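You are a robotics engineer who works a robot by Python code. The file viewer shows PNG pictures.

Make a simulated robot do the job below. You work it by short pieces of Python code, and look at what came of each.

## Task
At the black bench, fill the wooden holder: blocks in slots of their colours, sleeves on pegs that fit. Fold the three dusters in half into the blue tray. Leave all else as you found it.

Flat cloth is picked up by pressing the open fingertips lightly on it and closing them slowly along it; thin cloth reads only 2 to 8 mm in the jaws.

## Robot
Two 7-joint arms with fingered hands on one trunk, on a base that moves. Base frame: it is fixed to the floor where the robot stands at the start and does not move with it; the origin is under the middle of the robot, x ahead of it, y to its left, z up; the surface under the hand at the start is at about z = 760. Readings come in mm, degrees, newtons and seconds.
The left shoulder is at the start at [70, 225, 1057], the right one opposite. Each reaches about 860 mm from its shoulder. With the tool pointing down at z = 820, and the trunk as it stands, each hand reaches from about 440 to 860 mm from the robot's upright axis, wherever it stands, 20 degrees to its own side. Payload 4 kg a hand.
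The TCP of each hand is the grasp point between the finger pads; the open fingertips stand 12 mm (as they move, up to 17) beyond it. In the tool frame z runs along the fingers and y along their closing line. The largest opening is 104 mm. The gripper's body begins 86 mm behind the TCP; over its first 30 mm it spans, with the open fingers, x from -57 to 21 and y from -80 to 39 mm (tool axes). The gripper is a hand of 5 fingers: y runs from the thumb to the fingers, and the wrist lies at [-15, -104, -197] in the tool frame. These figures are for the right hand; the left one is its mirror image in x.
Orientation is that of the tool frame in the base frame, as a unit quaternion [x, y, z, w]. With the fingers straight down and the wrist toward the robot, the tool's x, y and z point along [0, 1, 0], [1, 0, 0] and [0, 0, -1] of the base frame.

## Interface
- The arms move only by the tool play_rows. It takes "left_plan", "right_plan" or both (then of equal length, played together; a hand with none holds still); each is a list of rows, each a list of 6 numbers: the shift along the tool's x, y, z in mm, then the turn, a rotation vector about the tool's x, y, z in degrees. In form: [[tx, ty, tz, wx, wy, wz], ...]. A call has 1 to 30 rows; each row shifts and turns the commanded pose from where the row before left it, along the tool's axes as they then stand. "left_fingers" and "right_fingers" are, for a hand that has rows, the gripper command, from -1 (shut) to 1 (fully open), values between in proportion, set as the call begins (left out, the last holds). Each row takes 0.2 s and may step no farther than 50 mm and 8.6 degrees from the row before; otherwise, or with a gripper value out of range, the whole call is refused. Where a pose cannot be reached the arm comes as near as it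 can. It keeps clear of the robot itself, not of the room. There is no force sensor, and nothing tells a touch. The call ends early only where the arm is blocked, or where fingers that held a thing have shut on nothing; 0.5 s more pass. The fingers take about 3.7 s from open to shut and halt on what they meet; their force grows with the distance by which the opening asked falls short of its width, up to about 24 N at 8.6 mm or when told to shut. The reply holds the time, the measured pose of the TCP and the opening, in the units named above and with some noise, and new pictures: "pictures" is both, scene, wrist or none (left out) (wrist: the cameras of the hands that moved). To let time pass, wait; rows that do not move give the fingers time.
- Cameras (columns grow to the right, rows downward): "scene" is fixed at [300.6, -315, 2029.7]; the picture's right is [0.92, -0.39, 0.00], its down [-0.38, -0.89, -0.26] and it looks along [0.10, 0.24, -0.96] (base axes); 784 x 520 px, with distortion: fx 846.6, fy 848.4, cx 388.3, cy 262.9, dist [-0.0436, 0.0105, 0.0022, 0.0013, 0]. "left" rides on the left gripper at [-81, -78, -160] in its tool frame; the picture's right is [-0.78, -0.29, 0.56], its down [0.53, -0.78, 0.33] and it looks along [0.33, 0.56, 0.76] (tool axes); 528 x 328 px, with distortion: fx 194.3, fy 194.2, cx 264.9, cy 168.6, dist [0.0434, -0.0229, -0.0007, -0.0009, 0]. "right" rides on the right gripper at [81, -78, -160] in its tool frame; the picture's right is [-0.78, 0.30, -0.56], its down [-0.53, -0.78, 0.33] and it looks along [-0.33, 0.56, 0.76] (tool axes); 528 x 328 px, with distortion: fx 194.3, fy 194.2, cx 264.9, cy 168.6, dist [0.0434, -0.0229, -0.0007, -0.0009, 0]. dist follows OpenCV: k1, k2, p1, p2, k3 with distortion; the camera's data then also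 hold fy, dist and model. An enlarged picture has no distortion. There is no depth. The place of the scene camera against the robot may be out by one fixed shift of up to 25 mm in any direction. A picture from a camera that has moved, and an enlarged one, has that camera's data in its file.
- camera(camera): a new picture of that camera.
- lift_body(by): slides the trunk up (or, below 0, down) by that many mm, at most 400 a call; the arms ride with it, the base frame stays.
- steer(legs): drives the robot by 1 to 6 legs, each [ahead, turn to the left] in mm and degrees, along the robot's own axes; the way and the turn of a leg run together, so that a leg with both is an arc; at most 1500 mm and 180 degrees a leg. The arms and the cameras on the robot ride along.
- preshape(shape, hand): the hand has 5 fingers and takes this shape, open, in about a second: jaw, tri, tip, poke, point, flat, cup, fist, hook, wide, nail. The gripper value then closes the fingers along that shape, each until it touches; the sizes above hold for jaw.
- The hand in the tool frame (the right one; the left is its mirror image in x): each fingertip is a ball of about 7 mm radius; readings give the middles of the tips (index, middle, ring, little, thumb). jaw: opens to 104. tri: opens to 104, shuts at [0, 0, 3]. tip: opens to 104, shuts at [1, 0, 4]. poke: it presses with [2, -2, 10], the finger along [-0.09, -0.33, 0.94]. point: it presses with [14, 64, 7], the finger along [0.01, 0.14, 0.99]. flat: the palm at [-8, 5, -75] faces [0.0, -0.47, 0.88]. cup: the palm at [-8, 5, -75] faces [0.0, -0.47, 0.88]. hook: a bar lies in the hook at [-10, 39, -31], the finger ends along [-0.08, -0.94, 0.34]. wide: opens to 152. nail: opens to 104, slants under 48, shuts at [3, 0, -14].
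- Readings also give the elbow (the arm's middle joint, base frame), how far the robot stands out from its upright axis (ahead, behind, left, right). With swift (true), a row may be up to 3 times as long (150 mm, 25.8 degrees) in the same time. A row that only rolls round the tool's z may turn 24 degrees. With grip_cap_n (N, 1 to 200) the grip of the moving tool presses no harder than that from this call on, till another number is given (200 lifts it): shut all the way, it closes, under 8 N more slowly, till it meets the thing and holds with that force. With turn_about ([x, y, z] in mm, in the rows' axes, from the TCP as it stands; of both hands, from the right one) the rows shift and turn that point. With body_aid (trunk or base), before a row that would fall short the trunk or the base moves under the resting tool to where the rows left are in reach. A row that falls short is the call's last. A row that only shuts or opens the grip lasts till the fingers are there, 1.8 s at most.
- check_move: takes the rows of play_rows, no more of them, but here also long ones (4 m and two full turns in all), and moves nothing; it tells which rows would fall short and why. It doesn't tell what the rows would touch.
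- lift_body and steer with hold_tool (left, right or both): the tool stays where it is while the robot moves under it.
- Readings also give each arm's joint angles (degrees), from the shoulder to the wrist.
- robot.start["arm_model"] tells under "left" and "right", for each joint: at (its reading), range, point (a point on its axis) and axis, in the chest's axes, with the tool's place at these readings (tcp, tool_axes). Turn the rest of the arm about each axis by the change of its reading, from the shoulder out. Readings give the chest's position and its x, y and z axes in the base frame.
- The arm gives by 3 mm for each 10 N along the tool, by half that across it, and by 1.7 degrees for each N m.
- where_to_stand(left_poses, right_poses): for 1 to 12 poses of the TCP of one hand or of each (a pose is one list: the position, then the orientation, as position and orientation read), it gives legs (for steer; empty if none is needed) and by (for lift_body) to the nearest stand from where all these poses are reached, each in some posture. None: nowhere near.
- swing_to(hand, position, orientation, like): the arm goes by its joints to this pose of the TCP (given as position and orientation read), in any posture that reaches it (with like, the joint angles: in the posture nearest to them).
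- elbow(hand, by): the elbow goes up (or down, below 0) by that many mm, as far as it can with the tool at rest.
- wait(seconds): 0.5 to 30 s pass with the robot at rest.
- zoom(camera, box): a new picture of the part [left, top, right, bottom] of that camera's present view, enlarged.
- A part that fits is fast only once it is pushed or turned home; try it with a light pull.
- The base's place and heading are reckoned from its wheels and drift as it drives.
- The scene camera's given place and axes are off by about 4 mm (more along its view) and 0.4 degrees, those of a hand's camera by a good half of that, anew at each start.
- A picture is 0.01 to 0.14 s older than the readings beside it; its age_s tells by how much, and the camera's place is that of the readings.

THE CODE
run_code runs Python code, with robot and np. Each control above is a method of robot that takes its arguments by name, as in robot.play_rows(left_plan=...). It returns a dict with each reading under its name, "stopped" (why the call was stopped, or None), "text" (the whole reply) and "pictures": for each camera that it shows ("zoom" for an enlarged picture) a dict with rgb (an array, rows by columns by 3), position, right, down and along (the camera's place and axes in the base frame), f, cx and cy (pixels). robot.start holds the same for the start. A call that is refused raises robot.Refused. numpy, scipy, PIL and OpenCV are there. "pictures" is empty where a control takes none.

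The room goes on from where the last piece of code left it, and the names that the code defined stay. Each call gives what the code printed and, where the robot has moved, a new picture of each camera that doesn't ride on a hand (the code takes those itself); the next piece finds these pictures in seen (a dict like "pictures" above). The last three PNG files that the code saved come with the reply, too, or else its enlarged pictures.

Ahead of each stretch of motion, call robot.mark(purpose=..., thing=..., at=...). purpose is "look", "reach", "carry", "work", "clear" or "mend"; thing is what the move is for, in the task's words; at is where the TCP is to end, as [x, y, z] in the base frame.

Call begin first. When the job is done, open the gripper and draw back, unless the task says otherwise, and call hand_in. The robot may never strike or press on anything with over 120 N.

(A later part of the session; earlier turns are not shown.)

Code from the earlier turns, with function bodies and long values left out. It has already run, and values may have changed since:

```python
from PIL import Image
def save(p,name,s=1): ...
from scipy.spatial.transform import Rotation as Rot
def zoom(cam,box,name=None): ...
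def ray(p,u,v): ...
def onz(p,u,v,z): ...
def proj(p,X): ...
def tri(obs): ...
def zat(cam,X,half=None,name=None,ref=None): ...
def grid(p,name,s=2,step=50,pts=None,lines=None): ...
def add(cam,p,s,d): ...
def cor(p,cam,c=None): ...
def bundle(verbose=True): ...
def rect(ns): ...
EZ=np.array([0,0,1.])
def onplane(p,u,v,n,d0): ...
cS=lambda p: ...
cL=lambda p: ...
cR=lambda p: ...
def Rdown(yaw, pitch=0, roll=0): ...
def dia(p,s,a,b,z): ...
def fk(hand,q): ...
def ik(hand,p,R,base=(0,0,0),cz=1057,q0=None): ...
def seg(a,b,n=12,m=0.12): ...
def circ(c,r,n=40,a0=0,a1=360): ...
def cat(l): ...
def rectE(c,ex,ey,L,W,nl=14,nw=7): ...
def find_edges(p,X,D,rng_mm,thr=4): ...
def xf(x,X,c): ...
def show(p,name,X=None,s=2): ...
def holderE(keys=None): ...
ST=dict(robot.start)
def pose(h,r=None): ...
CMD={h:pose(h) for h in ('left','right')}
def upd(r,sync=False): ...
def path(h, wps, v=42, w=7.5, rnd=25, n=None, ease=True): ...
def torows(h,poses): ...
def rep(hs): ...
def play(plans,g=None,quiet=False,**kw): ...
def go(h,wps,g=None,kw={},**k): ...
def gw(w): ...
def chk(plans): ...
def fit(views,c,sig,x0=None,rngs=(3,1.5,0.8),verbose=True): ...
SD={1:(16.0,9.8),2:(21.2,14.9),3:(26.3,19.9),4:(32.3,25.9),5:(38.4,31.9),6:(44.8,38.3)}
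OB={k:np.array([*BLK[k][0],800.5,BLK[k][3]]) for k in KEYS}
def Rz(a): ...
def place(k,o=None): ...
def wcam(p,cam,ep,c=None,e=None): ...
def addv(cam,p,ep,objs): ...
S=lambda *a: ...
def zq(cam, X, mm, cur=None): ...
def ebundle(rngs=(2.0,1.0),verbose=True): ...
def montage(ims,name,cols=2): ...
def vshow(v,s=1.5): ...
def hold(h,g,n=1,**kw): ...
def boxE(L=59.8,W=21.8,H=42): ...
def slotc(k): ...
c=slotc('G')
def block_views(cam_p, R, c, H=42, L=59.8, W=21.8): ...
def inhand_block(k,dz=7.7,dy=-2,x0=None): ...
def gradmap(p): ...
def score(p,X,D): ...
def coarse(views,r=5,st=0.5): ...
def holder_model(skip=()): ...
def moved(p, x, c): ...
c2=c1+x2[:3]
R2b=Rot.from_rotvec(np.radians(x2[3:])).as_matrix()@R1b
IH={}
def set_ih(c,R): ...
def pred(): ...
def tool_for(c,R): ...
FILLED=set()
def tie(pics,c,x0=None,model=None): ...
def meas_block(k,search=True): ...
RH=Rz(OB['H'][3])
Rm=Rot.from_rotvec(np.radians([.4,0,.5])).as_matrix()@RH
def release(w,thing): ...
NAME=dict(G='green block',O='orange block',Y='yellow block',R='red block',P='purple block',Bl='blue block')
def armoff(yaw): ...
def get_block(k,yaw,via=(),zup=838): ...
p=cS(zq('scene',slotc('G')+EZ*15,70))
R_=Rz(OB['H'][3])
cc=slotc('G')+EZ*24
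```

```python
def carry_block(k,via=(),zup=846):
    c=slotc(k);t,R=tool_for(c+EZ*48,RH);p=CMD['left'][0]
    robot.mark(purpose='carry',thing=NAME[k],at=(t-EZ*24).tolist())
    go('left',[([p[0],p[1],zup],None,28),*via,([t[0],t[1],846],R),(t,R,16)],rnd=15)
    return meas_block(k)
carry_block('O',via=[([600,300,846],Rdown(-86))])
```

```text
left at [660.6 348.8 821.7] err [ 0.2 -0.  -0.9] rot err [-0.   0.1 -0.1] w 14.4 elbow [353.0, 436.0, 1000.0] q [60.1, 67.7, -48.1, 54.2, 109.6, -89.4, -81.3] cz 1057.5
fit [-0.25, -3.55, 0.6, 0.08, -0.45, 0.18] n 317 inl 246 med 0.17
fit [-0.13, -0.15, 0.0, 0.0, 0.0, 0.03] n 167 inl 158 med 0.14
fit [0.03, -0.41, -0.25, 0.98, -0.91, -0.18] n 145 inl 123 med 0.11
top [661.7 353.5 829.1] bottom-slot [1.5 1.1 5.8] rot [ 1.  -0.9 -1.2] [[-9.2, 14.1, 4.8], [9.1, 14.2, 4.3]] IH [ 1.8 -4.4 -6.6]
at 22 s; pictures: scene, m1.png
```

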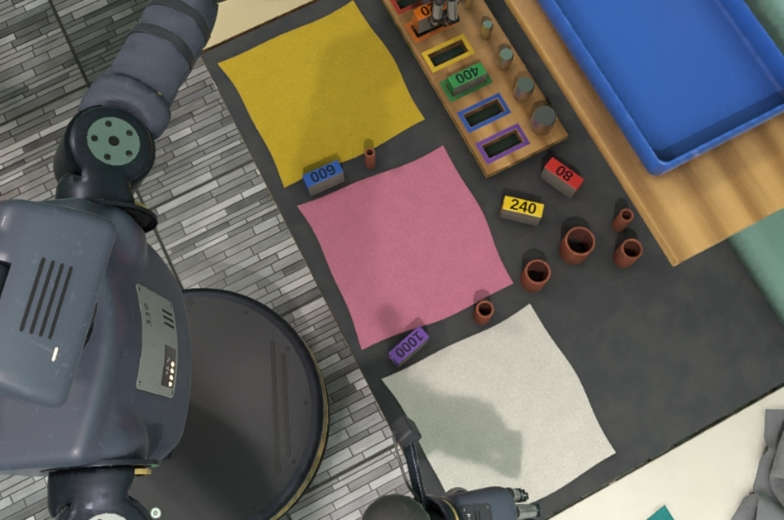

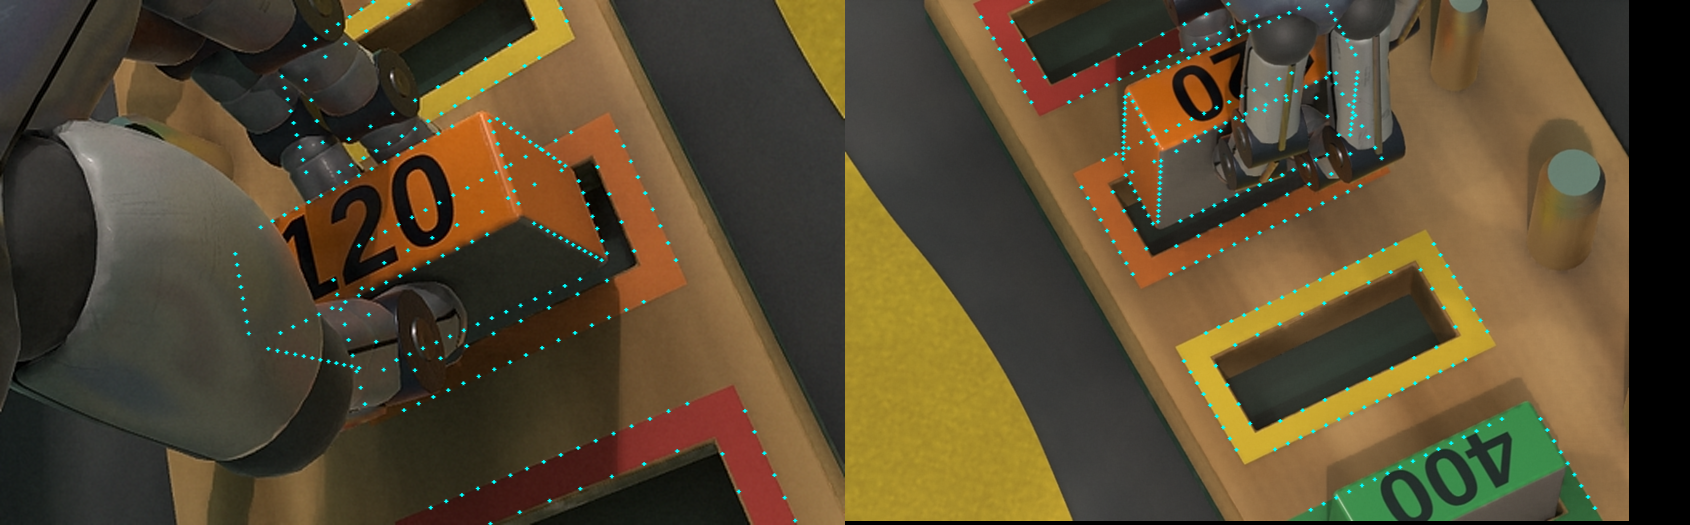

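```python
def seat_block(k):
    c=slotc(k)
    p1,R=tool_for(c+EZ*44,RH);p2,_=tool_for(c+EZ*24,RH);p0=CMD['left'][0]
    play({'left':[(p1,R),(p1-EZ*1.5,R),(p1-EZ*6,R),(p1-EZ*12,R),(p1-EZ*17,R),(p2,R)]})
    c2,R2=meas_block(k,False);return c2[2]-c[2]
print(seat_block('O'))
```

```text
left at [659.8 347.9 798.7] err [ 0.2 -0.4 -0.2] rot err [-0.1  0.1  0.1] w 14.6 elbow [352.0, 434.0, 991.0] q [57.2, 66.8, -47.7, 52.6, 110.9, -87.3, -82.1] cz 1057.5
fit [-0.42, -3.62, 1.04, 0.09, -0.4, 0.18] n 299 inl 234 med 0.13
fit [-0.13, -0.13, 0.0, 0.0, 0.0, 0.04] n 160 inl 139 med 0.15
fit [0.58, -0.22, 0.1, -0.1, 2.83, 2.2] n 109 inl 91 med 0.16
top [661.4 352.9 805.5] bottom-slot [ -1.5  -0.3 -17.9] rot [-0.1  2.8  2.2] [[-9.2, 14.1, 4.8], [8.7, 14.7, 2.4]] IH [ 2.4 -4.1 -6.7]
24.096440162404633
at 23 s; pictures: scene, m1.png
```

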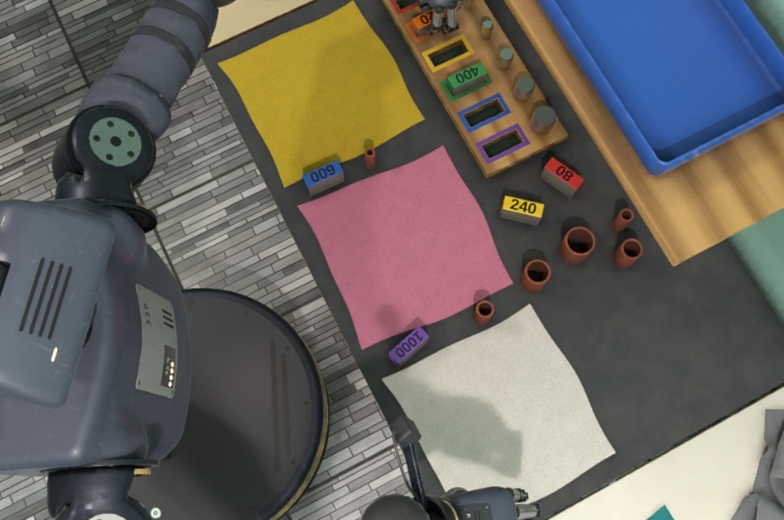

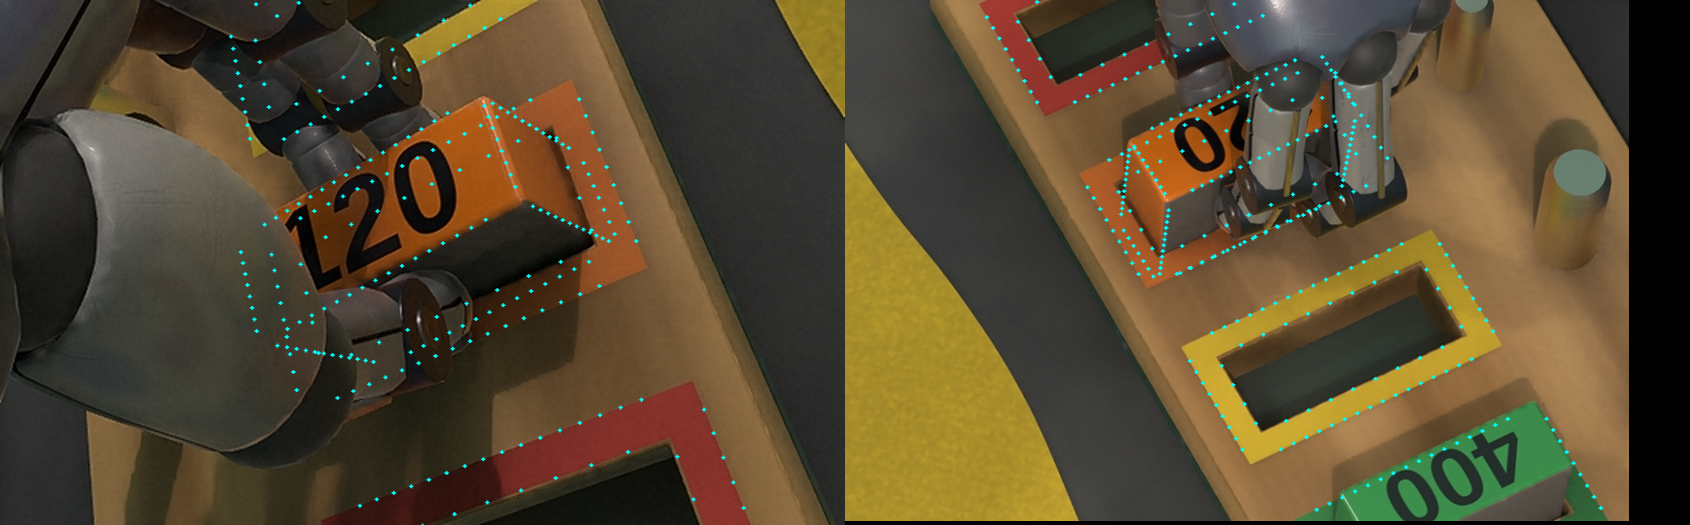

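```python
release(42,'orange block');FILLED.add('O')
get_block('Bl',OB['Bl'][3]-90)
assert 12<ST['left_grip_width']<22
IH['c']=np.array([2.,-4.6,-6.6]);IH['R']=np.diag([1.,-1,-1])@Rz(-3.5)
zoom('scene',[390,0,570,120],'m2.png')
carry_block('Bl',zup=852,via=[([520,170,854],Rdown(-84))])
```

```text
left at [396.  163.3 792.3] err [-0.2 -0.3 -1.2] rot err [0.2 0.  0.2] w 43.3 elbow [232.0, 507.0, 1085.0] q [39.2, 97.8, -57.9, 134.1, 107.2, -42.5, -44.0] cz 1057.1
left at [396.1 163.4 792.6] err [-0.1 -0.2 -0.9] rot err [ 0.2 -0.1  0.2] w 18.2 elbow [232.0, 507.0, 1086.0] q [39.2, 97.8, -57.9, 134.1, 107.2, -42.5, -44.0] cz 1057.1
[[-9.8, 16.4, 3.2], [8.0, 16.6, 3.8], [25.2, -6.6, -58.5], [36.2, -7.0, -65.7], [0.0, -15.8, 3.6]]
left at [673.8 167.3 822.2] err [ 0.3 -0.  -0.6] rot err [0.1 0.1 0.1] w 17.9 elbow [390.0, 387.0, 972.0] q [60.7, 56.1, -48.1, 71.0, 99.9, -79.4, -56.6] cz 1056.9
fit [-0.58, -2.32, 0.68, -0.11, -0.36, 0.12] n 246 inl 190 med 0.08
fit [-0.05, 0.18, 0.0, 0.0, 0.0, 0.08] n 131 inl 117 med 0.14
fit [0.33, -0.88, 1.34, 1.07, 1.84, 0.41] n 131 inl 111 med 0.1
top [676.7 168.3 830.7] bottom-slot [ 0.5 -3.1  7.4] rot [1.2 1.8 6.4] [[-9.8, 16.4, 3.2], [8.0, 16.6, 3.8]] IH [ 3.3 -0.5 -7.9]
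at 33 s; pictures: scene, m2.png, m1.png
```

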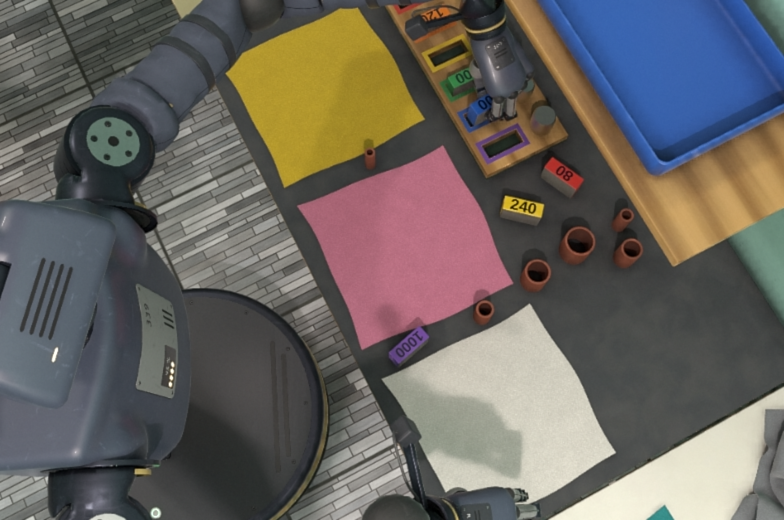

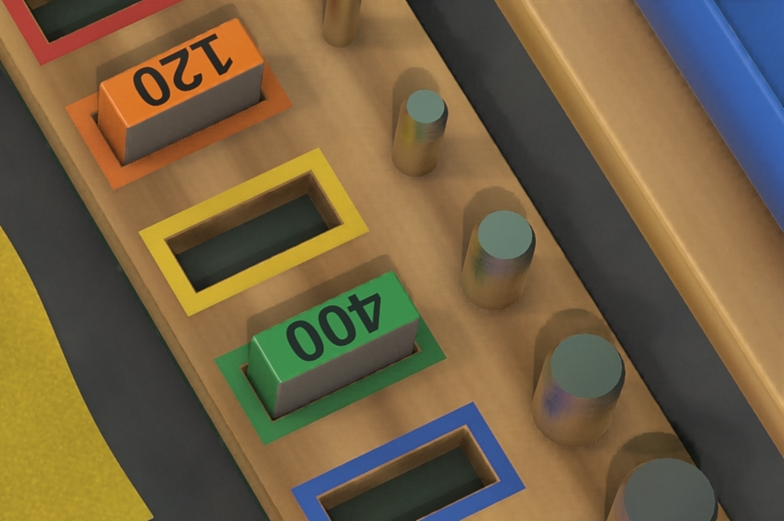

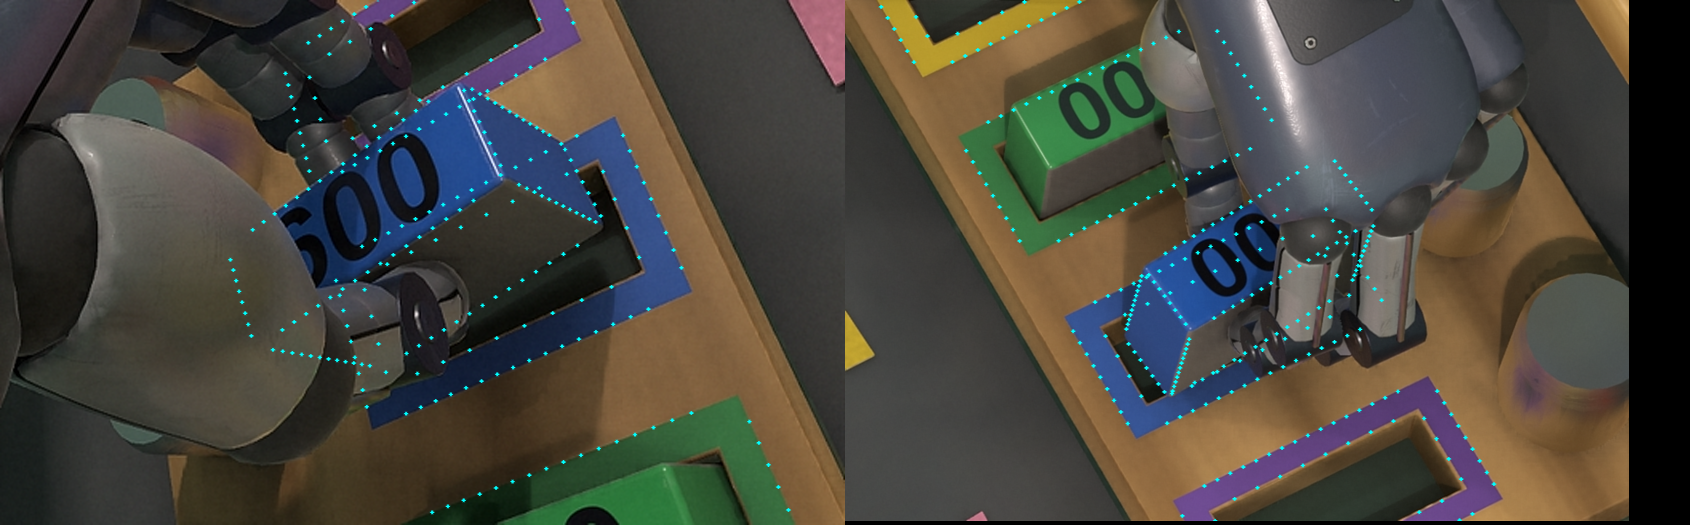

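```python
def seat_block(k):
    c=slotc(k)
    p1,R=tool_for(c+EZ*44,RH);p2,_=tool_for(c+EZ*24,RH)
    pre=path('left',[(p1+EZ*1,R)],v=6,w=3.5,ease=False)
    play({'left':pre+[(p1-EZ*1.2,R),(p1-EZ*6,R),(p1-EZ*12,R),(p1-EZ*17,R),(p2,R)]})
    c2,R2=meas_block(k,False);return c2[2]-c[2]
print(seat_block('Bl'))
for n,p,yw in [('Y',[658.6,-1,793],-126.8),('Yup',[658.6,-1,840],-126.8),('Y2',[658.6,-1,793],53.2),('R',[740,23,793],28.7),('putR',[656,410,822],-85)]:
    r=ik('left',p,Rdown(yw),(0,0,-18.4),q0=ST['left_joint angles']);print(n,r[0],r[1].astype(int),r[2][3].astype(int),r[2][5].astype(int))
```

```text
left at [672.2 171.  797.8] err [ 0.3 -0.4  0.4] rot err [ 0.1 -0.1 -0. ] w 17.9 elbow [388.0, 385.0, 962.0] q [57.8, 55.3, -47.1, 68.5, 101.8, -79.6, -66.7] cz 1056.9
fit [-0.65, -2.11, 0.81, -0.02, -0.28, 0.15] n 228 inl 194 med 0.09
fit [-0.06, 0.27, 0.0, 0.0, 0.0, 0.09] n 129 inl 109 med 0.11
fit [0.56, -0.38, 0.44, -0.09, 1.24, -1.5] n 109 inl 92 med 0.09
top [675.4 171.8 805.8] bottom-slot [ -0.3  -0.4 -17.5] rot [-0.1  1.2 -1.5] [[-9.8, 16.4, 3.2], [9.1, 15.9, 4.4]] IH [ 3.8 -0.1 -8.4]
24.442748280785622
Y 0.0 [ 72  24 -56  42  97 -97 -92] [456 214 975] [733  73 990]
Yup 0.0 [  76   25  -56   44   98 -101  -88] [460 217 995] [ 733   73 1037]
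Y2 0.0 [  72   23  -73   77   38 -112  113] [455 206 968] [584 -75 990]
R 0.0 [ 62  23 -51  69  19 -95  74] [440 214 926] [641 -13 990]
putR 0.0 [ 63  65 -44  38 103 -98 -94] [ 364  425 1003] [ 661  515 1019]
at 34 s; pictures: scene, m1.png
```

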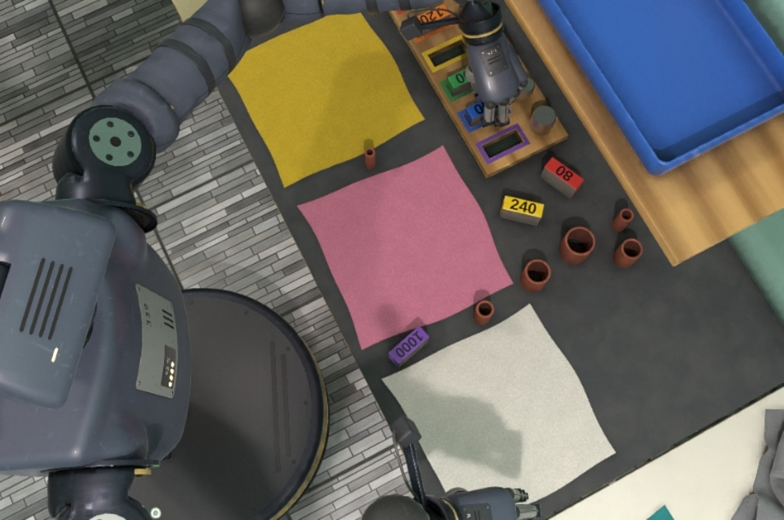

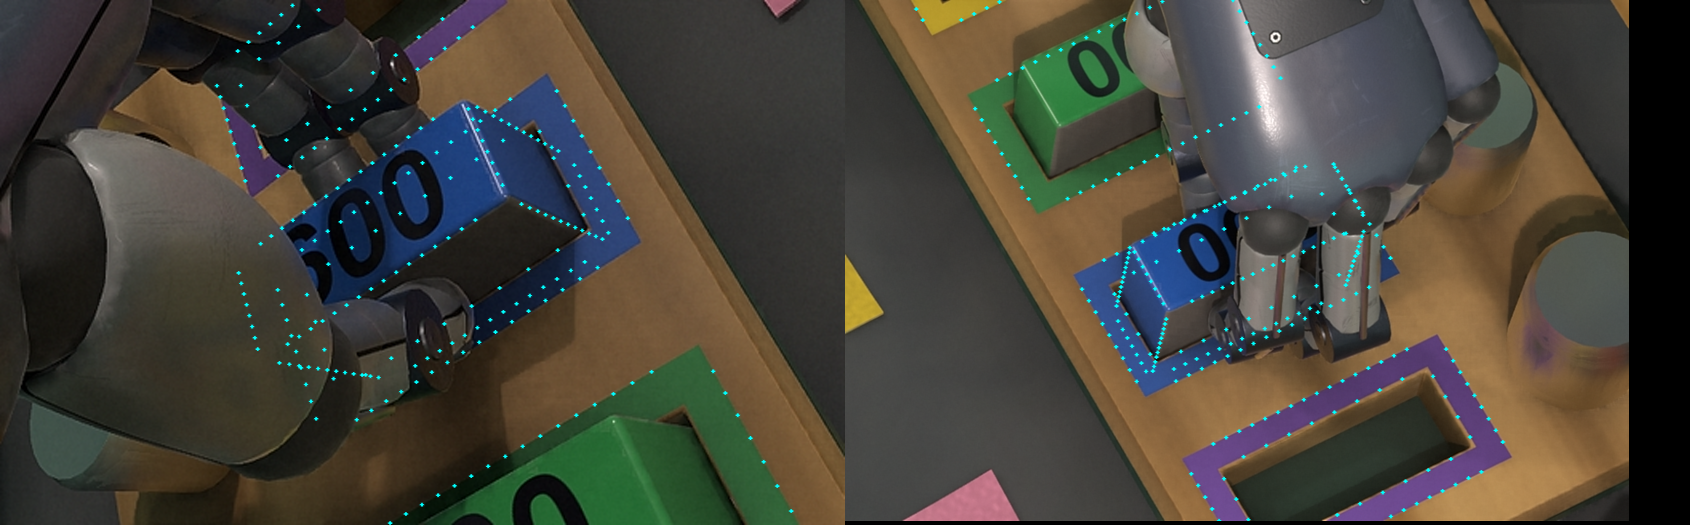

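```python
def guess_ih():
    f=np.array(ST['left_fingertips']);mid=((f[0,1]+f[1,1])/2+f[4,1])/2
    IH['c']=np.array([2.5,mid-1.3,-7.]);IH['R']=np.diag([1.,-1,-1])@Rz(float(np.clip(-np.degrees(np.arctan2(f[1,1]-f[0,1],18))*.6+1,-4,4)))
release(42,'blue block');FILLED.add('Bl')
get_block('Y',OB['Y'][3]-90,zup=834)
assert 12<ST['left_grip_width']<22
guess_ih()
carry_block('Y',zup=840,via=[([625,110,848],Rdown(-100))])
```

```text
left at [657.7  -6.8 792.7] err [ 1.  -0.4 -0.8] rot err [ 0.2 -0.1 -0. ] w 42.2 elbow [457.0, 210.0, 974.0] q [72.2, 23.8, -55.7, 42.4, 96.2, -97.8, -91.9] cz 1057.0
left at [657.6  -6.7 793.1] err [ 0.9 -0.3 -0.4] rot err [0.3 0.  0.1] w 12.2 elbow [457.0, 210.0, 974.0] q [72.2, 23.9, -55.7, 42.5, 96.2, -97.8, -91.7] cz 1057.0
[[-10.0, 11.0, 5.2], [8.3, 12.9, 4.0], [25.4, -7.2, -61.2], [35.5, -6.9, -66.7], [1.2, -20.5, 2.6]]
left at [664.2 287.2 821.3] err [ 0.5  0.2 -1.1] rot err [ 0.  -0.2 -0.1] w 12.2 elbow [358.0, 427.0, 987.0] q [57.7, 65.2, -45.3, 63.1, 106.8, -85.4, -72.3] cz 1056.4
fit [-0.4, -3.06, 0.62, -0.03, -0.3, 0.19] n 264 inl 214 med 0.12
fit [-0.16, -0.22, 0.0, 0.0, 0.0, 0.02] n 121 inl 101 med 0.08
fit [-0.67, 0.32, -0.93, 0.15, 0.21, 0.9] n 140 inl 117 med 0.14
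top [661.9 292.4 828.5] bottom-slot [-3.8 -0.3  5.1] rot [ 0.1  0.2 -1.1] [[-10.0, 11.0, 5.2], [8.4, 12.8, 4.2]] IH [-1.2 -5.6 -6.1]
at 43 s; pictures: scene, m1.png
```

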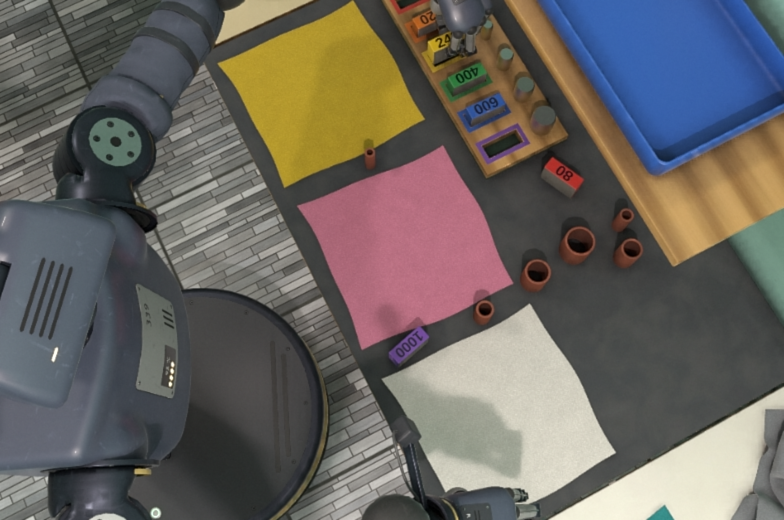

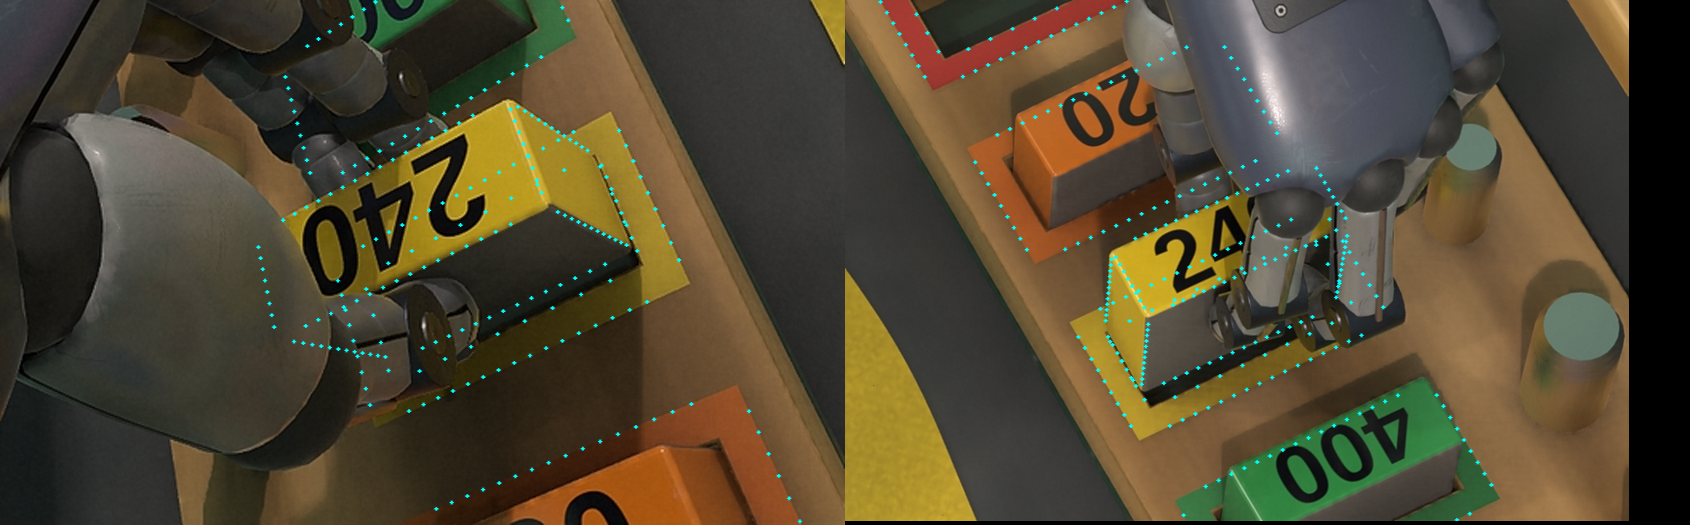

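```python
d=seat_block('Y');print(d);assert d<25.5
release(42,'yellow block');FILLED.add('Y')
get_block('R',OB['R'][3]+90,zup=838,via=[([675,120,842],Rdown(-25))])
assert 10<ST['left_grip_width']<22
guess_ih()
zoom('scene',[390,0,570,120],'m2.png')
carry_block('R',zup=838,via=[([665,70,850],Rdown(0)),([645,250,850],Rdown(-50))])
```

```text
left at [668.6 287.3 799.6] err [ 1.1 -0.1  0.3] rot err [ 0.2 -0.  -0.1] w 12.2 elbow [359.0, 424.0, 980.0] q [55.7, 64.1, -45.2, 61.5, 106.5, -83.2, -73.6] cz 1056.4
fit [-0.42, -3.18, 0.7, 0.03, -0.25, 0.21] n 259 inl 212 med 0.13
fit [-0.15, -0.11, 0.0, 0.0, 0.0, 0.05] n 110 inl 96 med 0.09
fit [0.13, -0.38, 1.23, -0.43, -0.45, -0.03] n 117 inl 111 med 0.09
top [665.7 292.4 806.6] bottom-slot [  0.5  -0.7 -16.8] rot [-0.4 -0.5 -0. ] [[-10.0, 11.0, 5.2], [8.4, 12.8, 4.2]] IH [-1.1 -5.2 -7.3]
25.225381763050564
left at [742.3  25.1 793.1] err [ 0.1 -0.2 -0.4] rot err [ 0.3 -0.  -0.2] w 41.2 elbow [448.0, 226.0, 950.0] q [67.6, 26.3, -61.1, 69.3, 27.6, -93.1, 78.5] cz 1056.2
left at [742.4  25.3 793.5] err [ 0.2 -0.   0. ] rot err [ 0.3 -0.  -0.2] w 16.5 elbow [448.0, 226.0, 950.0] q [67.6, 26.4, -61.0, 69.3, 27.6, -93.1, 78.5] cz 1056.2
[[-9.0, 16.1, 4.2], [8.9, 15.8, 4.8], [25.0, -7.7, -60.6], [35.4, -8.1, -67.3], [-0.2, -16.0, 2.9]]
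left at [653.7 411.6 822. ] err [-0.1 -0.4 -0.4] rot err [-0.3 -0.1 -0.1] w 17.1 elbow [367.0, 424.0, 1005.0] q [65.5, 65.0, -47.0, 37.1, 104.6, -99.9, -96.8] cz 1056.3
fit [-0.37, -4.47, -0.38, -0.21, 0.14, 0.12] n 174 inl 122 med 0.13
fit [-0.14, -0.24, 0.0, 0.0, 0.0, 0.02] n 127 inl 110 med 0.08
fit [0.9, 0.52, 0.86, 0.45, 1.03, 1.23] n 82 inl 69 med 0.12
top [655.6 414.7 830.3] bottom-slot [-1.4  1.6  6.9] rot [ 0.4  1.  -1.8] [[-9.0, 16.1, 4.2], [8.9, 15.8, 4.8]] IH [ 2.  -2.6 -7.9]
at 57 s; pictures: scene, m2.png, m1.png
```

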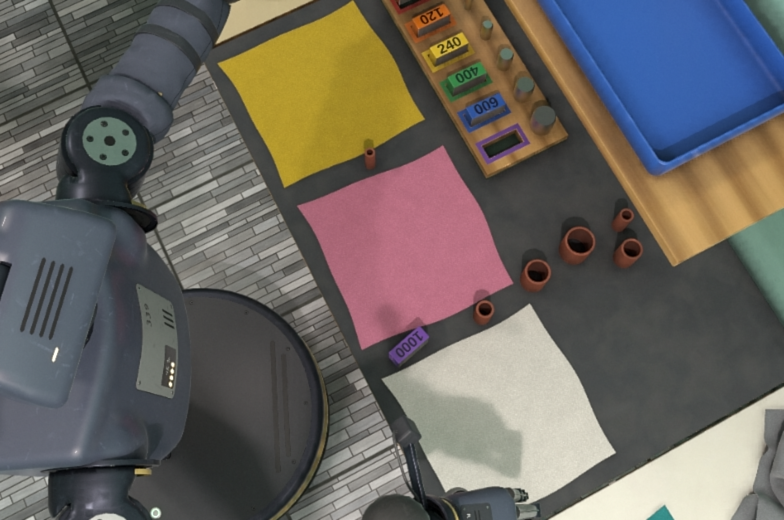

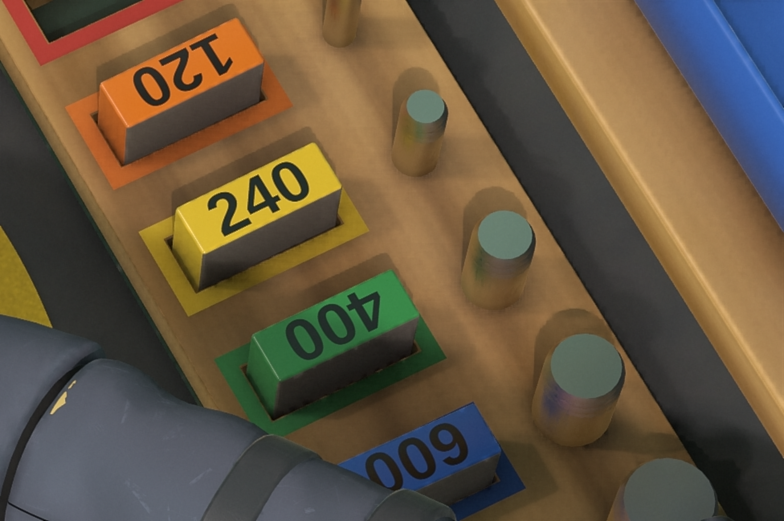

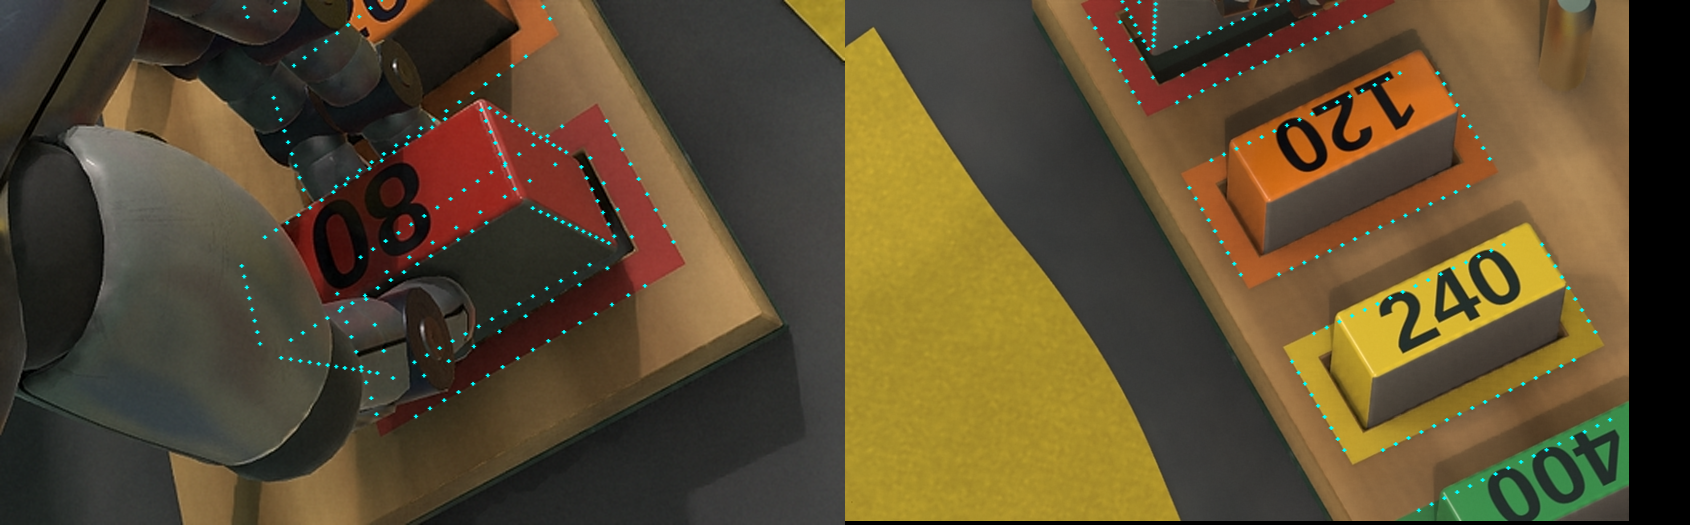

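```python
d=seat_block('R');print(d);assert d<25.8
import shutil;shutil.copy('m1.png','m2.png')
release(42,'red block');FILLED.add('R')
get_block('P',OB['P'][3]-90,zup=840,via=[([545,150,846],Rdown(-78))])
assert 10<ST['left_grip_width']<22
guess_ih()
carry_block('P',zup=846,via=[([520,0,850],Rdown(-78))])
```

```text
left at [654.4 410.5 798.9] err [-0.2 -0.1  1.4] rot err [-0. -0. -0.] w 16.5 elbow [360.0, 428.0, 995.0] q [60.6, 65.6, -45.7, 38.8, 106.7, -95.6, -96.7] cz 1056.3
fit [-0.3, -4.41, 0.58, -0.26, -1.28, 0.02] n 179 inl 113 med 0.22
fit [-0.15, -0.24, 0.0, 0.0, 0.0, 0.02] n 120 inl 102 med 0.09
fit [0.47, 0.63, 0.61, -0.84, 1.77, 0.89] n 75 inl 70 med 0.08
top [656.7 414.1 806. ] bottom-slot [ -0.8  -0.  -17.4] rot [-0.8  1.8  0.9] [[-7.5, 14.6, 3.8], [9.8, 14.4, 4.5]] IH [ 2.5 -3.2 -8.5]
24.612553380300824
left at [ 414.5 -132.4  793.2] err [ 0.4  0.1 -0.3] rot err [ 0.2  0.  -0.2] w 42.6 elbow [420.0, 268.0, 904.0] q [56.2, 32.5, -66.0, 121.8, 51.5, -74.3, 26.0] cz 1057.7
left at [ 414.4 -132.9  793.3] err [ 0.3 -0.4 -0.2] rot err [ 0.1  0.  -0.2] w 13.7 elbow [420.0, 268.0, 904.0] q [56.2, 32.5, -66.0, 121.8, 51.5, -74.3, 26.0] cz 1057.7
[[-9.4, 12.9, 4.8], [9.3, 13.8, 4.0], [25.3, -7.4, -60.6], [36.3, -7.8, -65.9], [0.4, -17.8, 3.5]]
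left at [677.6 108.3 822.1] err [ 0.2  0.2 -0.3] rot err [0.2 0.  0. ] w 13.9 elbow [411.0, 352.0, 964.0] q [62.8, 48.8, -48.6, 70.0, 95.7, -79.8, -53.8] cz 1056.9
fit [-0.53, -1.72, 0.13, 0.92, -0.09, 0.3] n 165 inl 135 med 0.1
fit [-0.17, 0.21, 0.0, 0.0, 0.0, -0.01] n 89 inl 71 med 0.08
fit [-0.44, -0.01, -0.49, 0.42, -0.77, 0.13] n 140 inl 119 med 0.17
top [679.9 110.3 828.9] bottom-slot [ 0.9 -1.2  5.5] rot [ 0.4 -0.8 -1.9] [[-9.0, 13.6, 5.0], [7.8, 14.5, 3.9]] IH [ 2.7 -2.  -6.5]
at 69 s; pictures: scene, m2.png, m1.png
```

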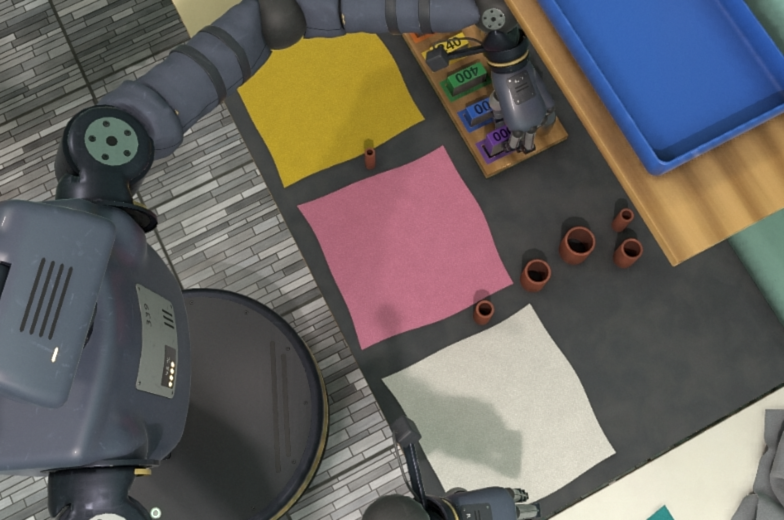

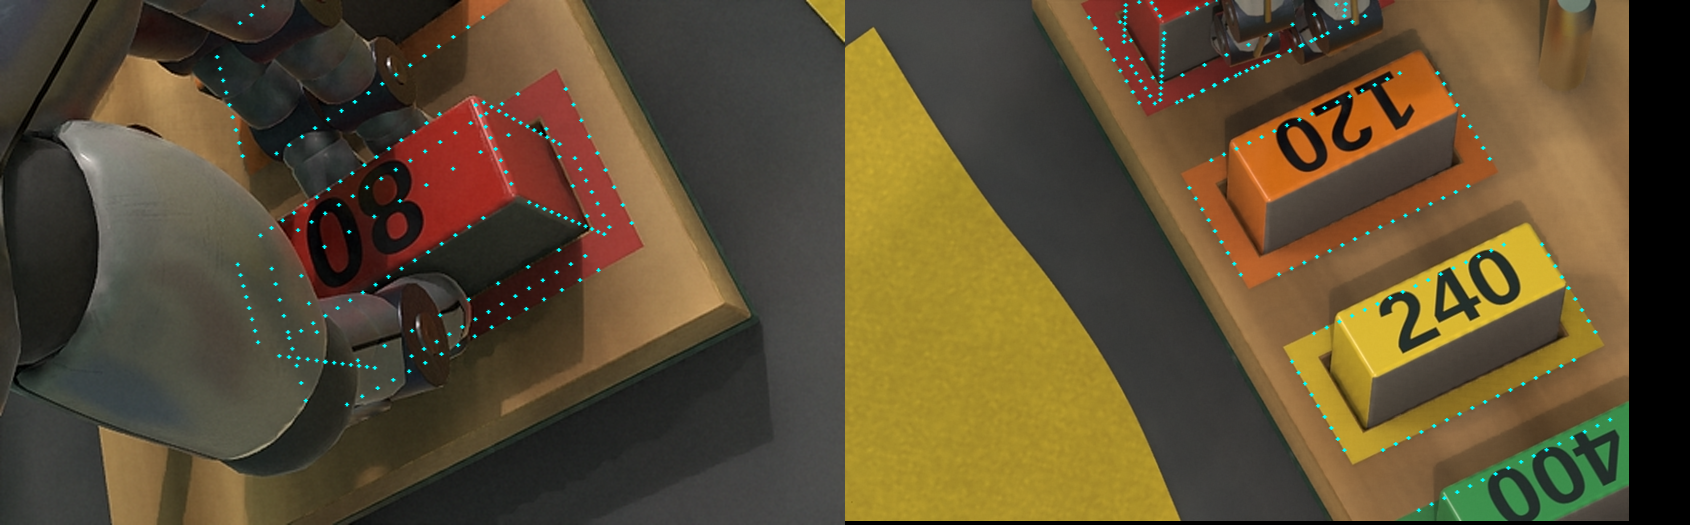

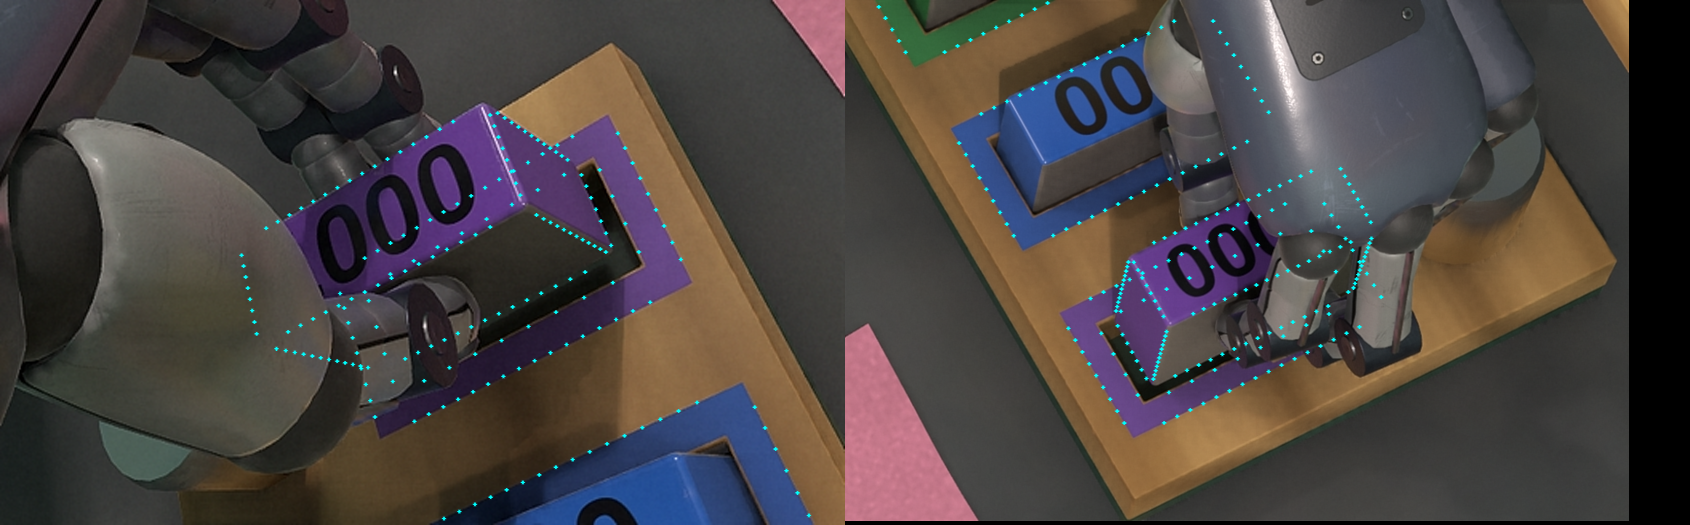

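```python
d=seat_block('P');print(d);assert d<25.8
release(42,'purple block');FILLED.add('P')
SN={1:'thinnest sleeve',2:'second sleeve',3:'third sleeve',4:'fourth sleeve',5:'fifth sleeve',6:'widest sleeve'}
GD={}
def get_sleeve(i,yaw,via=(),zup=838,zover=838,off=(0,0),depth=12,cap=8,extra=22):
    o=OB['s%d'%i];R=Rdown(yaw);t=o[:3]-EZ*(depth-.6)+R[:,1]*1.2-np.array([*off,0])
    robot.mark(purpose='reach',thing=SN[i],at=t.tolist());p=CMD['left'][0]
    go('left',[([p[0],p[1],zup],None,30),*via,([t[0],t[1],zover],R),(t,R,20)],g=gw(SD[i][0]+extra),rnd=15)
    pic=cL(zq('left',o[:3]-EZ*15,50));V=[(pic,*place('s%d'%i))]
    x=fit(V,o[:3],[3,3,0,0,0,0],coarse(V,5),rngs=(1.2,.7))
    im=show(pic,None,place('s%d'%i)[0]+x[:3],1.5)
    if np.linalg.norm(x[:2]-off)>3.5: Image.fromarray(im).save('m1.png');raise RuntimeError('off')
    hold('left',-1,1,grip_cap_n=cap);print(ST['left_fingertips'])
    f=np.array(ST['left_fingertips'])
    IH['c']=np.array([(f[0,0]+f[1,0])/2,f[4,1]+6+SD[i][0]/2,-(depth-.3)]);IH['R']=np.diag([1.,-1,-1])
    pic=cL(zq('left',o[:3]-EZ*15,50))
    montage([im,show(pic,None,None,1.5)],'m2.png')
get_sleeve(1,-55,off=(0,-1.5),depth=13,cap=6)
```

```text
left at [677.4 109.1 799.1] err [ 0.3 -0.4  0.2] rot err [-0.  -0.3 -0.4] w 13.9 elbow [406.9, 356.0, 958.0] q [60.8, 49.4, -50.3, 69.7, 96.9, -76.1, -54.3] cz 1057.2
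fit [-0.61, -1.68, 0.81, 0.15, 0.03, 0.14] n 152 inl 117 med 0.13
fit [-0.15, 0.23, 0.0, 0.0, 0.0, 0.02] n 82 inl 59 med 0.13
fit [0.76, -0.76, 0.37, 0.45, 2.12, 0.13] n 114 inl 100 med 0.13
top [680.3 111.1 805.8] bottom-slot [ -0.8  -0.4 -17.6] rot [0.4 2.1 0.1] [[-9.0, 13.6, 5.0], [7.8, 14.5, 3.9]] IH [ 3.3 -1.1 -6.9]
24.36837568136093
left at [476.2 168.9 795.9] err [ 0.1 -0.8 -1. ] rot err [-0.1  0.2  0.2] w 39.1 elbow [247.0, 503.0, 1070.0] q [35.9, 93.9, -51.4, 130.1, 80.9, -39.2, 2.6] cz 1057.2
fit [1.55, -1.82, 0.0, 0.0, 0.0, 0.0] n 47 inl 46 med 0.05
left at [476.2 168.8 796.3] err [ 0.1 -0.9 -0.6] rot err [0.1 0.1 0. ] w 8.0 elbow [247.0, 503.0, 1070.0] q [35.9, 93.9, -51.4, 130.1, 81.0, -39.3, 2.5] cz 1057.2
[[-7.7, 9.3, 4.3], [7.6, 7.9, 3.8], [25.2, -6.4, -60.0], [36.3, -6.5, -65.7], [-0.9, -15.5, 2.5]]
at 77 s; pictures: scene, m1.png, m2.png
```

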